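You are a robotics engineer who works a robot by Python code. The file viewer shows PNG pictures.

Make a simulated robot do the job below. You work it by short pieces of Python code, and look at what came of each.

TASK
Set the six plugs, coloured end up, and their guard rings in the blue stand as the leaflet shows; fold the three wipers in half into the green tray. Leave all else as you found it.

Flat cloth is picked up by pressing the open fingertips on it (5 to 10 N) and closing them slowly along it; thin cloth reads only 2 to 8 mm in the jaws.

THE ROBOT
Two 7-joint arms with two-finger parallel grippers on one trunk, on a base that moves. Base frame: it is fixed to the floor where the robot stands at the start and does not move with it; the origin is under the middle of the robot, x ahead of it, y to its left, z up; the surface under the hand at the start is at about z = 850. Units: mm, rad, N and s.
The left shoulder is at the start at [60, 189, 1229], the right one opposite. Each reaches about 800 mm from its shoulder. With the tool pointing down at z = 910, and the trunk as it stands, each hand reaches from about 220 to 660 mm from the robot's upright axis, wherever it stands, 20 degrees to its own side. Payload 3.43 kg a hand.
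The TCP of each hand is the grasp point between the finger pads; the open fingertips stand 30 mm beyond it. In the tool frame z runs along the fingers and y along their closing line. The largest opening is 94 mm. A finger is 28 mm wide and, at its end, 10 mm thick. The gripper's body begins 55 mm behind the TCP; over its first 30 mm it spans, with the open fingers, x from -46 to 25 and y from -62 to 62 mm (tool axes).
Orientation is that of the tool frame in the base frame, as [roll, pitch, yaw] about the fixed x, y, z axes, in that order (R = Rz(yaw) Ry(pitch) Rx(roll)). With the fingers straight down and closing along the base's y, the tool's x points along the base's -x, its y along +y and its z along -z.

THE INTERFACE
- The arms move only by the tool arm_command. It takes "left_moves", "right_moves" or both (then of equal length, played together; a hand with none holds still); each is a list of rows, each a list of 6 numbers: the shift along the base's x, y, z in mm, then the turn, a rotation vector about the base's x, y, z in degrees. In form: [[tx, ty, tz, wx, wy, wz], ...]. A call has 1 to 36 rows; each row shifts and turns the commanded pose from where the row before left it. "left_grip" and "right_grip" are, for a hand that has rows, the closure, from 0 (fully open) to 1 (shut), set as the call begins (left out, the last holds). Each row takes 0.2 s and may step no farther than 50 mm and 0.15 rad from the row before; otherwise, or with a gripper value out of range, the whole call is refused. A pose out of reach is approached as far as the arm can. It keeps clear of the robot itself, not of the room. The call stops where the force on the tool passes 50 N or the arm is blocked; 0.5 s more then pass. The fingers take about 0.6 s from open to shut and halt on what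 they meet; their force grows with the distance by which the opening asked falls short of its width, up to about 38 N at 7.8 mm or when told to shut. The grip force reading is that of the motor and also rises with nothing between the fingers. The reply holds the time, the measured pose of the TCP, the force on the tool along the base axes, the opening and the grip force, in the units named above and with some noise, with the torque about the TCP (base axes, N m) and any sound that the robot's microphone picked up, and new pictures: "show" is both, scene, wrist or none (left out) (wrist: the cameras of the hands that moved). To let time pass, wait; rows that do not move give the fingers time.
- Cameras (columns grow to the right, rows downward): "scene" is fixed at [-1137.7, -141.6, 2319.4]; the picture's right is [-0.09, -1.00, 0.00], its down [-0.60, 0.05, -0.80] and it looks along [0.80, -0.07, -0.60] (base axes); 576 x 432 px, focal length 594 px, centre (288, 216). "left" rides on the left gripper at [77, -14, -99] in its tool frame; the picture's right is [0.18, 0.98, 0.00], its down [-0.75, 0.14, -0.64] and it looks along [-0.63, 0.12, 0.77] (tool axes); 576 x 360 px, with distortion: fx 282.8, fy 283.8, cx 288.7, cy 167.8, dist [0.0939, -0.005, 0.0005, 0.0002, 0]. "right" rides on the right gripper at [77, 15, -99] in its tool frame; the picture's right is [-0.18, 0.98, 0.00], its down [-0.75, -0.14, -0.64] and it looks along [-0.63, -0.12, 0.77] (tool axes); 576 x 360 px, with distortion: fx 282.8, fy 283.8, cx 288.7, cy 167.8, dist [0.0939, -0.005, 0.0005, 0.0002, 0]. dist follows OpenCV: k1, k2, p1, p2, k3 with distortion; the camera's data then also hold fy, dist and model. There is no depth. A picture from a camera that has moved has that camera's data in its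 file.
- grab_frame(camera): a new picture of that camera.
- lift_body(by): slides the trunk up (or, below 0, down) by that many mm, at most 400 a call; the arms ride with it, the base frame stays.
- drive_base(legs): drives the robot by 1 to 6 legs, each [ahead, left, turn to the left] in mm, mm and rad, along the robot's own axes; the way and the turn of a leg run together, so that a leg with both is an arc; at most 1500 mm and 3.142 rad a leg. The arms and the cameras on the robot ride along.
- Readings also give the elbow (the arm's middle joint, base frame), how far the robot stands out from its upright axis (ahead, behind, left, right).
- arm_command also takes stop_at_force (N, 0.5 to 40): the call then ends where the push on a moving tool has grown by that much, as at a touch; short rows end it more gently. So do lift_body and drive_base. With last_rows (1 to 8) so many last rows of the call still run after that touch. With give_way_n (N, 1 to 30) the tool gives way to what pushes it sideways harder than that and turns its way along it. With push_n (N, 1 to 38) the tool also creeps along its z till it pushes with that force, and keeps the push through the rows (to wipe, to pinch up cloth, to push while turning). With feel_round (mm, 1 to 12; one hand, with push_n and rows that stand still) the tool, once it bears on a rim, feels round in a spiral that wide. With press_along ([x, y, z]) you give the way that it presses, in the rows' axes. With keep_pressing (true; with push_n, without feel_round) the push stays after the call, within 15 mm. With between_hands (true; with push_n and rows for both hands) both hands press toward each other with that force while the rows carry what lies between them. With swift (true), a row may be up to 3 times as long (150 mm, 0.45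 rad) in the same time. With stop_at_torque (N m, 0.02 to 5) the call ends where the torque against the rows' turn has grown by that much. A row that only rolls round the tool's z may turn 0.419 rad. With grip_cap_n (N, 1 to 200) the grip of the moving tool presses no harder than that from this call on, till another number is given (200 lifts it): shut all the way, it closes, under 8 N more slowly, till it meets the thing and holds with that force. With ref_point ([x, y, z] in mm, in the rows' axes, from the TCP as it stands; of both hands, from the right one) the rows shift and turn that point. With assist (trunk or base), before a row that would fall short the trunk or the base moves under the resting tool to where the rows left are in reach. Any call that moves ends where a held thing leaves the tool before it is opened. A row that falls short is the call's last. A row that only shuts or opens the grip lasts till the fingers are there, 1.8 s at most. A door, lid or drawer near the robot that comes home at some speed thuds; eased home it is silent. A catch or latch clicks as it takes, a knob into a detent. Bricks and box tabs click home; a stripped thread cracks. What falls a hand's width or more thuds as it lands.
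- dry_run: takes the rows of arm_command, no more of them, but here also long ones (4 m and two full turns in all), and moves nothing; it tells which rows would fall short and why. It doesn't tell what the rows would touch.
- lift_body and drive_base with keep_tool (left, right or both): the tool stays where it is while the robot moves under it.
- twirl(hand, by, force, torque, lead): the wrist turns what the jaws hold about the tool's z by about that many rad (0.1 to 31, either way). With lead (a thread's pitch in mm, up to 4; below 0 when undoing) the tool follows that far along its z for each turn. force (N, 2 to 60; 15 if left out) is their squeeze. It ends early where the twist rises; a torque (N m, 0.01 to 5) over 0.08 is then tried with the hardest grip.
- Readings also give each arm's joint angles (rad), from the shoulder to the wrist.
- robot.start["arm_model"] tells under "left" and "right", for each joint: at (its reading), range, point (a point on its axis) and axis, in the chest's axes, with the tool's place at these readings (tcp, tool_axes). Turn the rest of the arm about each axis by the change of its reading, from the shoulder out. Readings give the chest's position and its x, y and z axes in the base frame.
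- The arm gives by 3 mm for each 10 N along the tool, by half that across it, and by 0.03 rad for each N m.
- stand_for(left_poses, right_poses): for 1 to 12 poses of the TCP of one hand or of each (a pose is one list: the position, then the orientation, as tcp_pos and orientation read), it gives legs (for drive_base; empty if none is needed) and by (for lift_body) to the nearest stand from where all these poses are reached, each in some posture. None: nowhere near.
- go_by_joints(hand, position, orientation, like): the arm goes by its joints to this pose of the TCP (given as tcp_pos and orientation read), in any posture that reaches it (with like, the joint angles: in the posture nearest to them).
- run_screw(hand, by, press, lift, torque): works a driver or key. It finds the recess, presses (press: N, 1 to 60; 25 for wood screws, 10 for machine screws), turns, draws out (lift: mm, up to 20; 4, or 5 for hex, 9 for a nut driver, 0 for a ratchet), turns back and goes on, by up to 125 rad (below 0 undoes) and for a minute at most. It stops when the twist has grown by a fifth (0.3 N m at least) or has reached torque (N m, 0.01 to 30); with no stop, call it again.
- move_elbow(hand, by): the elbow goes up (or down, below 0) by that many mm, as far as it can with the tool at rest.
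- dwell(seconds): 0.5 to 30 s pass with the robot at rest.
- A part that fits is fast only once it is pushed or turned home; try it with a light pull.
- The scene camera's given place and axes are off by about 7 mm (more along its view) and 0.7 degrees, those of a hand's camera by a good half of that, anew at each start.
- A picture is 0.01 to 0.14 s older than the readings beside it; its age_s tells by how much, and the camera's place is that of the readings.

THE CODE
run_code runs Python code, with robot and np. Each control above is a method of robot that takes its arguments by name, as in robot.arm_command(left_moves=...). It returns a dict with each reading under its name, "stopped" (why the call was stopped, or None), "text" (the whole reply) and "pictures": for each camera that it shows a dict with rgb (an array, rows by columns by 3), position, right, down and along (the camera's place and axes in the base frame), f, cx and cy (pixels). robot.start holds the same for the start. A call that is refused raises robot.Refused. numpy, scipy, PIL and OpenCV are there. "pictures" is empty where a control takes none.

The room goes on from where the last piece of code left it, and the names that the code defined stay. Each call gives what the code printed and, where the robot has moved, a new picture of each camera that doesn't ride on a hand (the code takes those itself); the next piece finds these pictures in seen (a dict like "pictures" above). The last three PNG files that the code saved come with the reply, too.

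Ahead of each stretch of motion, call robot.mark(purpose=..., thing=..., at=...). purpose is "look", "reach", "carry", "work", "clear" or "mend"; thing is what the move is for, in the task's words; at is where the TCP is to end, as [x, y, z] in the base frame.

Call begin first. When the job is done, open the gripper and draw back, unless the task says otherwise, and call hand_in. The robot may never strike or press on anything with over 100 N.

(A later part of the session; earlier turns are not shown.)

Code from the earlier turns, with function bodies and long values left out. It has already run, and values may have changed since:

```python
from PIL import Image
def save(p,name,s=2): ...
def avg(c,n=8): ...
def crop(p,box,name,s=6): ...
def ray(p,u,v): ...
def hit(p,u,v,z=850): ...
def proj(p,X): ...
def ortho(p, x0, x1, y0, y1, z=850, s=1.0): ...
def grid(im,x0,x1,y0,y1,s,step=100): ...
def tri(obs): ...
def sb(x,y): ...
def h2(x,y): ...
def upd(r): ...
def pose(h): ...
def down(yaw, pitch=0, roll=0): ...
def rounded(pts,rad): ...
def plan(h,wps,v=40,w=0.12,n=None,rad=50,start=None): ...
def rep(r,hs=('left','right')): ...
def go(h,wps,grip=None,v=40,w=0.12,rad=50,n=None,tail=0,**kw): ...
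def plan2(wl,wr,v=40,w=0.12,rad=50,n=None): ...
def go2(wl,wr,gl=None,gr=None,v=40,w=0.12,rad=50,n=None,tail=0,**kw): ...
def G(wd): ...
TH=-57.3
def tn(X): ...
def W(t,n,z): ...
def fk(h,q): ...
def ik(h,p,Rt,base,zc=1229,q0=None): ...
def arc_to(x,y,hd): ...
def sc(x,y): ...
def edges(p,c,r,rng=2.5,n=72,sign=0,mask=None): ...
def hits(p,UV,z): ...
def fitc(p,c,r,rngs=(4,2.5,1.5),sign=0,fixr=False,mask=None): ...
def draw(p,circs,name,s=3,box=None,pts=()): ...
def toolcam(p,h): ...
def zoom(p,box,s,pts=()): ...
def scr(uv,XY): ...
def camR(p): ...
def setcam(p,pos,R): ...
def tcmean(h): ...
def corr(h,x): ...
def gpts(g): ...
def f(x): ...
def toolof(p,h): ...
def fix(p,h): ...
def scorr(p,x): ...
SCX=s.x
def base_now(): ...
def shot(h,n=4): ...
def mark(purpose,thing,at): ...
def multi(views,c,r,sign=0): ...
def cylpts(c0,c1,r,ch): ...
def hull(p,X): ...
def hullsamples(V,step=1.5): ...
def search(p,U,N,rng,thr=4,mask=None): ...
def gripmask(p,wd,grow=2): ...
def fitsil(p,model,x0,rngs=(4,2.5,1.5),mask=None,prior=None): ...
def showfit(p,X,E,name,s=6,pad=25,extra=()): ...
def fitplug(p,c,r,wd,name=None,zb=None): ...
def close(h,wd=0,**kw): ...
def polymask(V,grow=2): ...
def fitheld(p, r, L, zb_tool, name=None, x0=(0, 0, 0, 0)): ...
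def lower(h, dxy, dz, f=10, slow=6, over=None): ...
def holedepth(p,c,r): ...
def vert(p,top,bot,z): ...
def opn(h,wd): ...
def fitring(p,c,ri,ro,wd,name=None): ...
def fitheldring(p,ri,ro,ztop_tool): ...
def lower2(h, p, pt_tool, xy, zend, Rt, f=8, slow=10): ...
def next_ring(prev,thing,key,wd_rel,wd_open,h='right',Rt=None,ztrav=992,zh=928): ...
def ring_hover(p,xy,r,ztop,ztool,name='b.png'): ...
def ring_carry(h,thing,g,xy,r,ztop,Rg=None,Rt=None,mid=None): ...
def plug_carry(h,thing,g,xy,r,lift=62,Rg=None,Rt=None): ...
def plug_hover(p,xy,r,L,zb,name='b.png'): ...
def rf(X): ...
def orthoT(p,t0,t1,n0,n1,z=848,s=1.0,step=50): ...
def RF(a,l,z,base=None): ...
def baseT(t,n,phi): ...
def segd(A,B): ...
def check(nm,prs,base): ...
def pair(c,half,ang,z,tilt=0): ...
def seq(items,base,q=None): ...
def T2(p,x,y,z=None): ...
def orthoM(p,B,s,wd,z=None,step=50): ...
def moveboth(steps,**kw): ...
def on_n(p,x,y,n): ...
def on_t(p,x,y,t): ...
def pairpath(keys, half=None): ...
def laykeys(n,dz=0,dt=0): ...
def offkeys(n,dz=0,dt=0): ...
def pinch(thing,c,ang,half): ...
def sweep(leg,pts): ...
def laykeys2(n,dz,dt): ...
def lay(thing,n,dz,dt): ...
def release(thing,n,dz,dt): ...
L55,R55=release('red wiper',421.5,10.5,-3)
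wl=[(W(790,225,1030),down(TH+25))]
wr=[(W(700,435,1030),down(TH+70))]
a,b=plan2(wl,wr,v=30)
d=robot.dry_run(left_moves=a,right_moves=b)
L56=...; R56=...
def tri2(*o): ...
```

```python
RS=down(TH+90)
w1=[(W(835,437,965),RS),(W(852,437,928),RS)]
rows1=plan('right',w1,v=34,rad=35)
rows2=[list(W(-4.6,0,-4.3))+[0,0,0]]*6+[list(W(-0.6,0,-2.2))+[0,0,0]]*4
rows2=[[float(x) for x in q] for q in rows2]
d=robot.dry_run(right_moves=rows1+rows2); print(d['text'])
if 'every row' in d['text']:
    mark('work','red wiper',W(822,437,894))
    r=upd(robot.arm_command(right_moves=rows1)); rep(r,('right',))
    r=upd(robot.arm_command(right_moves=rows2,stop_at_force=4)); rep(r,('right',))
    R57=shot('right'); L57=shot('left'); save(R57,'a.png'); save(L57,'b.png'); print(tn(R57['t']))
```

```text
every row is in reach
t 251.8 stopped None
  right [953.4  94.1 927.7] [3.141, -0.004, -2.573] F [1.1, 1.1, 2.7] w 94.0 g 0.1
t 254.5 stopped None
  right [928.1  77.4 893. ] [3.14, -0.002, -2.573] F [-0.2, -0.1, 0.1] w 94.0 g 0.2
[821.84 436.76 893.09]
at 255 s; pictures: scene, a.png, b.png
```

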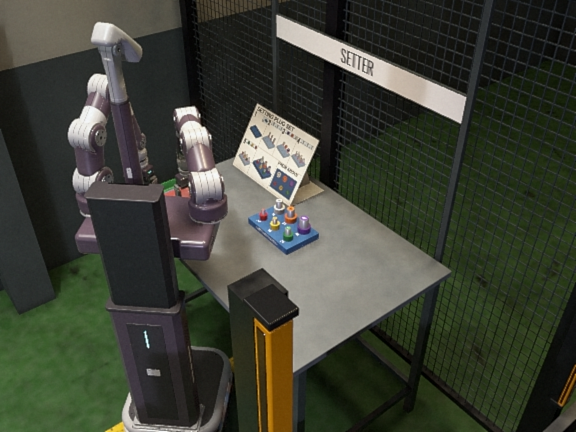

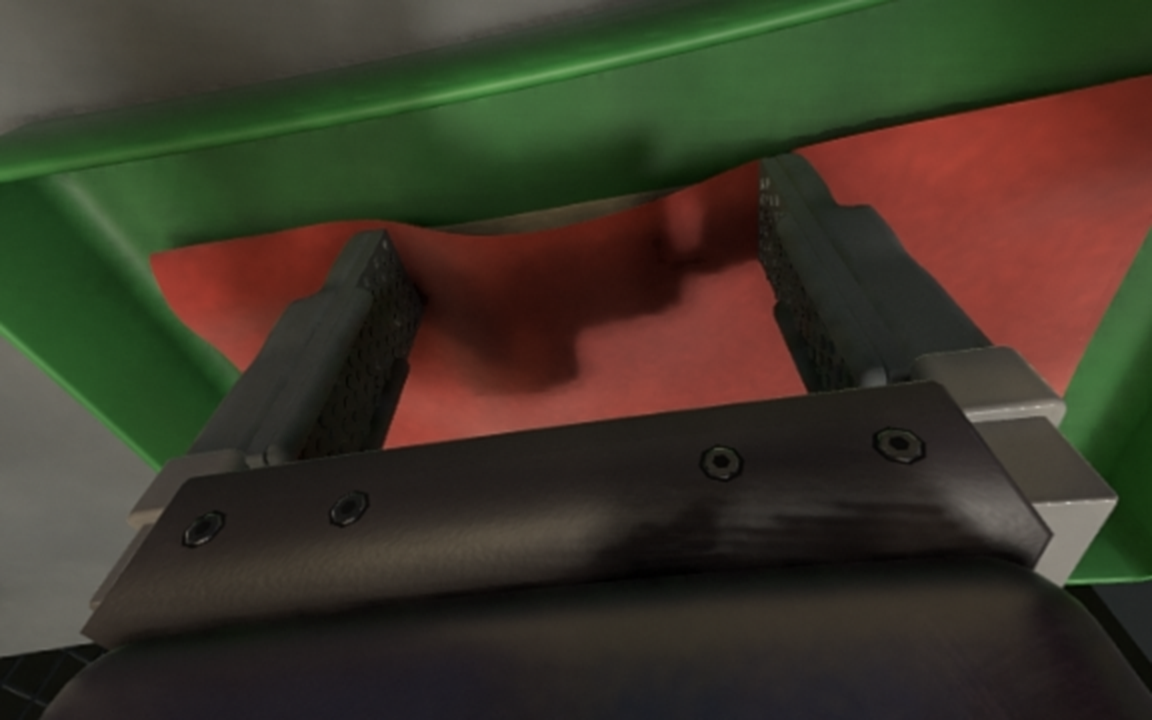

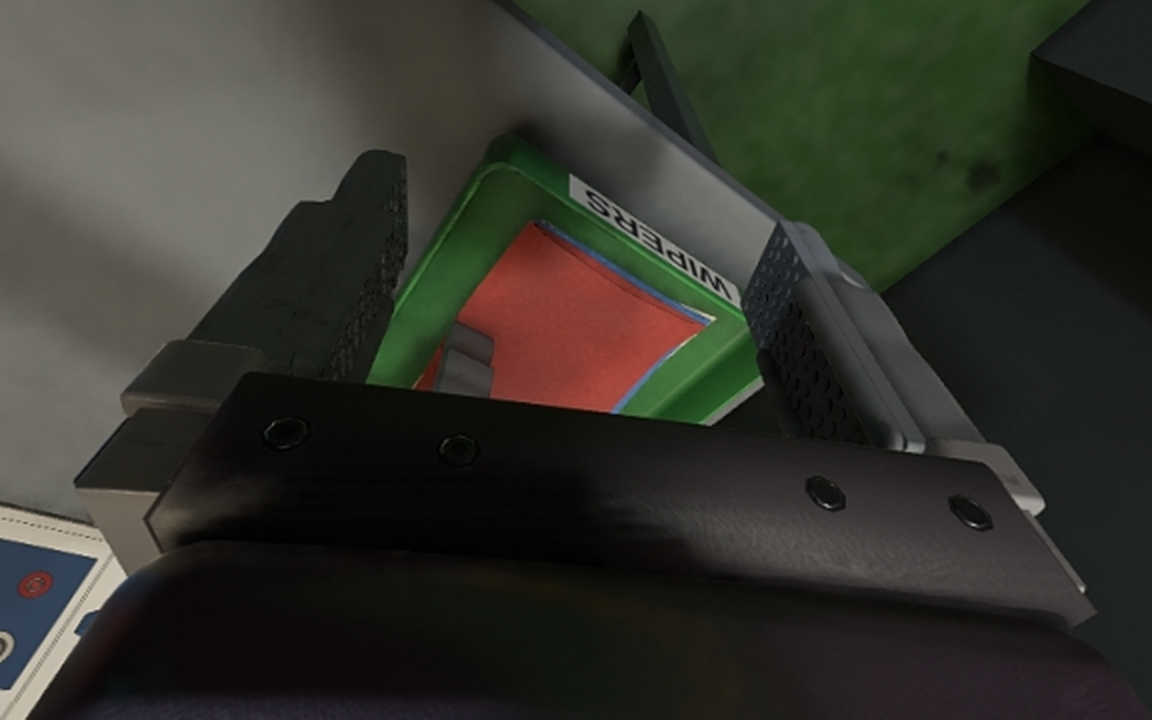

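```python
pr,_=pose('right')
mark('clear','red wiper',W(700,435,1030))
r=go('right',[(pr+[0,0,70],RS),(W(700,435,1030),down(TH+70))],v=28,rad=35,tail=2)
R58=shot('right',6); L58=shot('left',6)
Image.fromarray(zoom(R58,(225,40,545,225),4)).save('a.png'); save(L58,'b.png')
S8=scorr(avg('scene',10),SCX); save(S8,'c.png')
```

```text
t 257.0 stopped None
  right [ 825.1   13.2 1030.4] [-3.138, -0.006, -2.916] F [-0.4, -0.5, -1.0] w 94.0 g 0.1
at 257 s; pictures: scene, a.png, b.png, c.png
```

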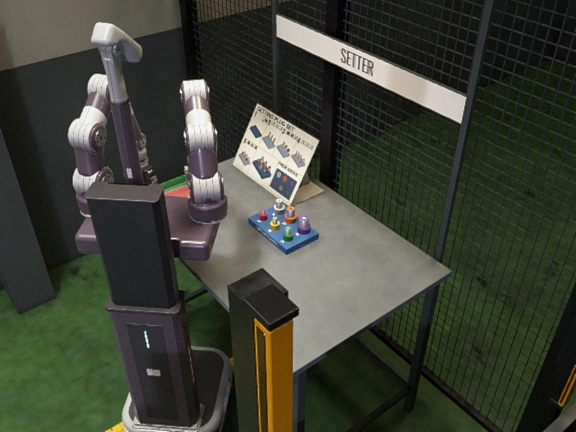

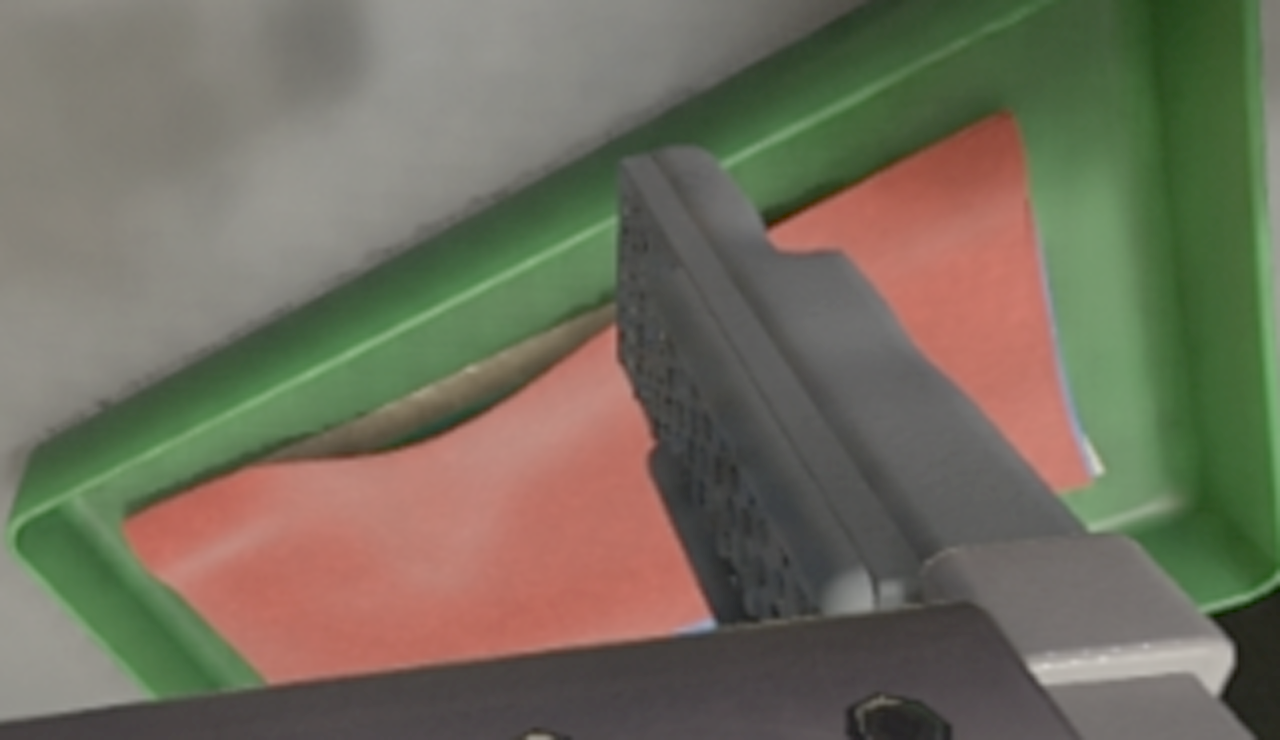

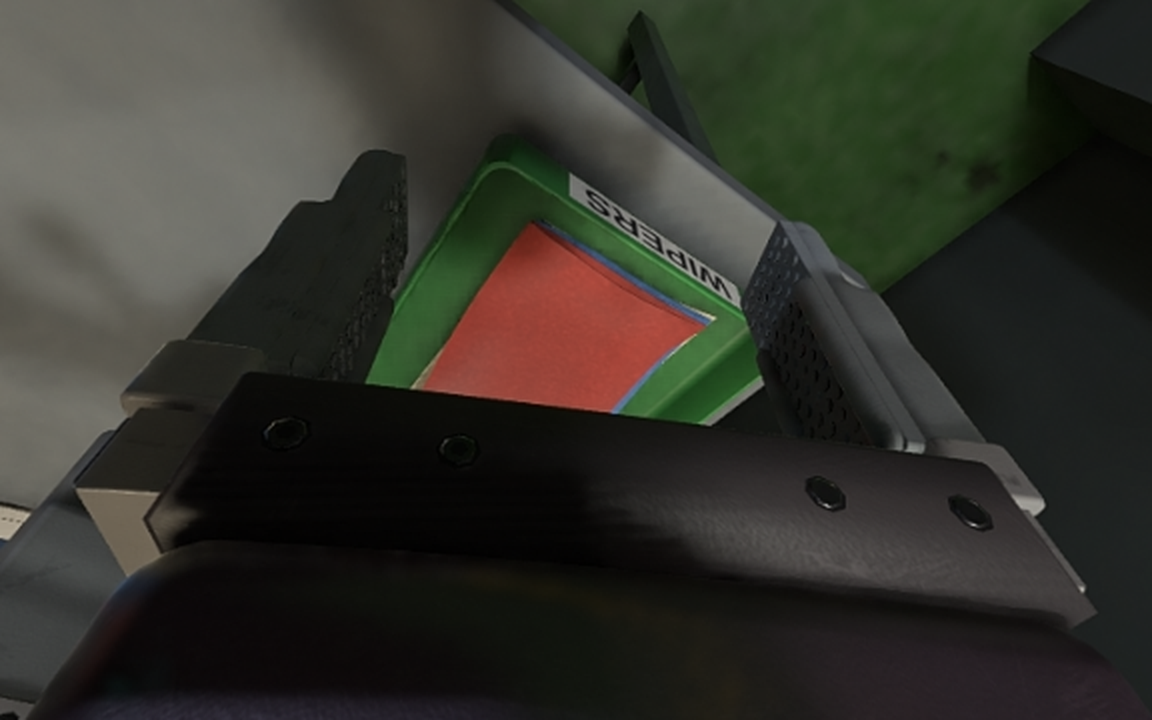

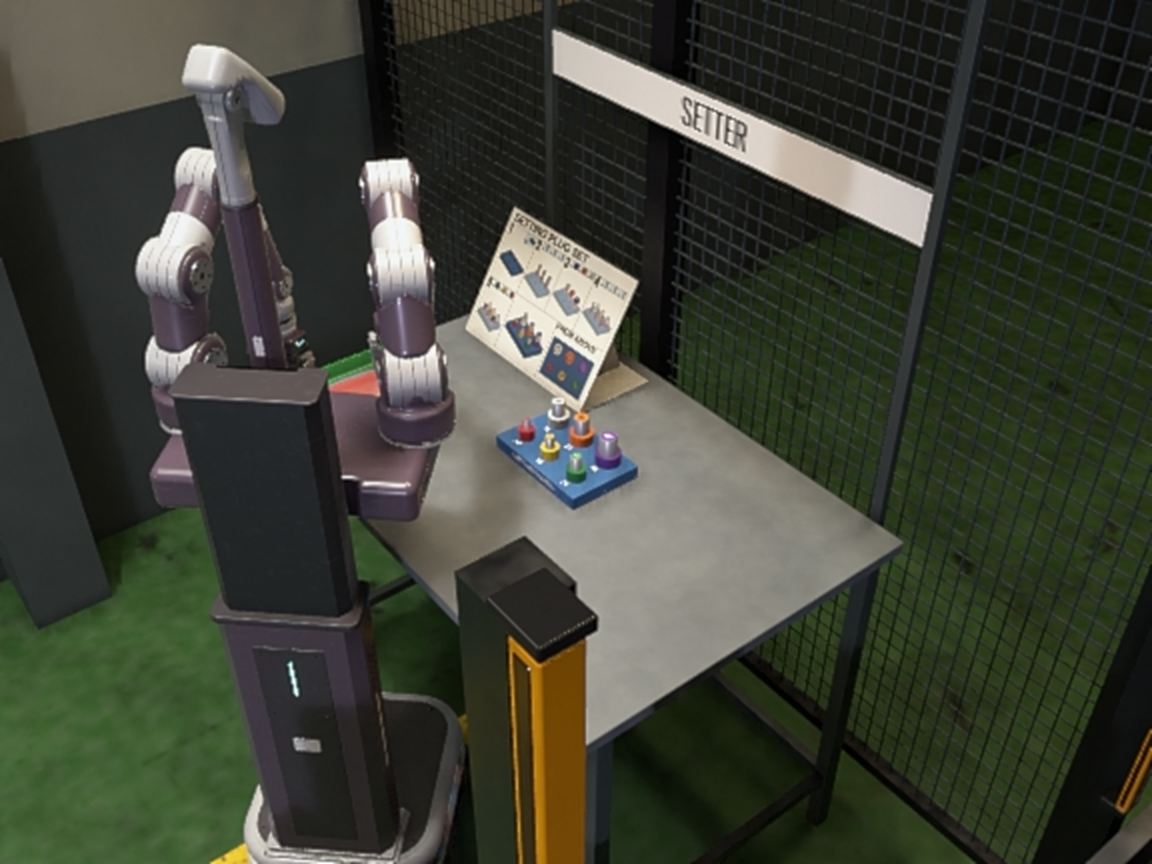

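Request:
hand_in()

```text
Handed in.
```

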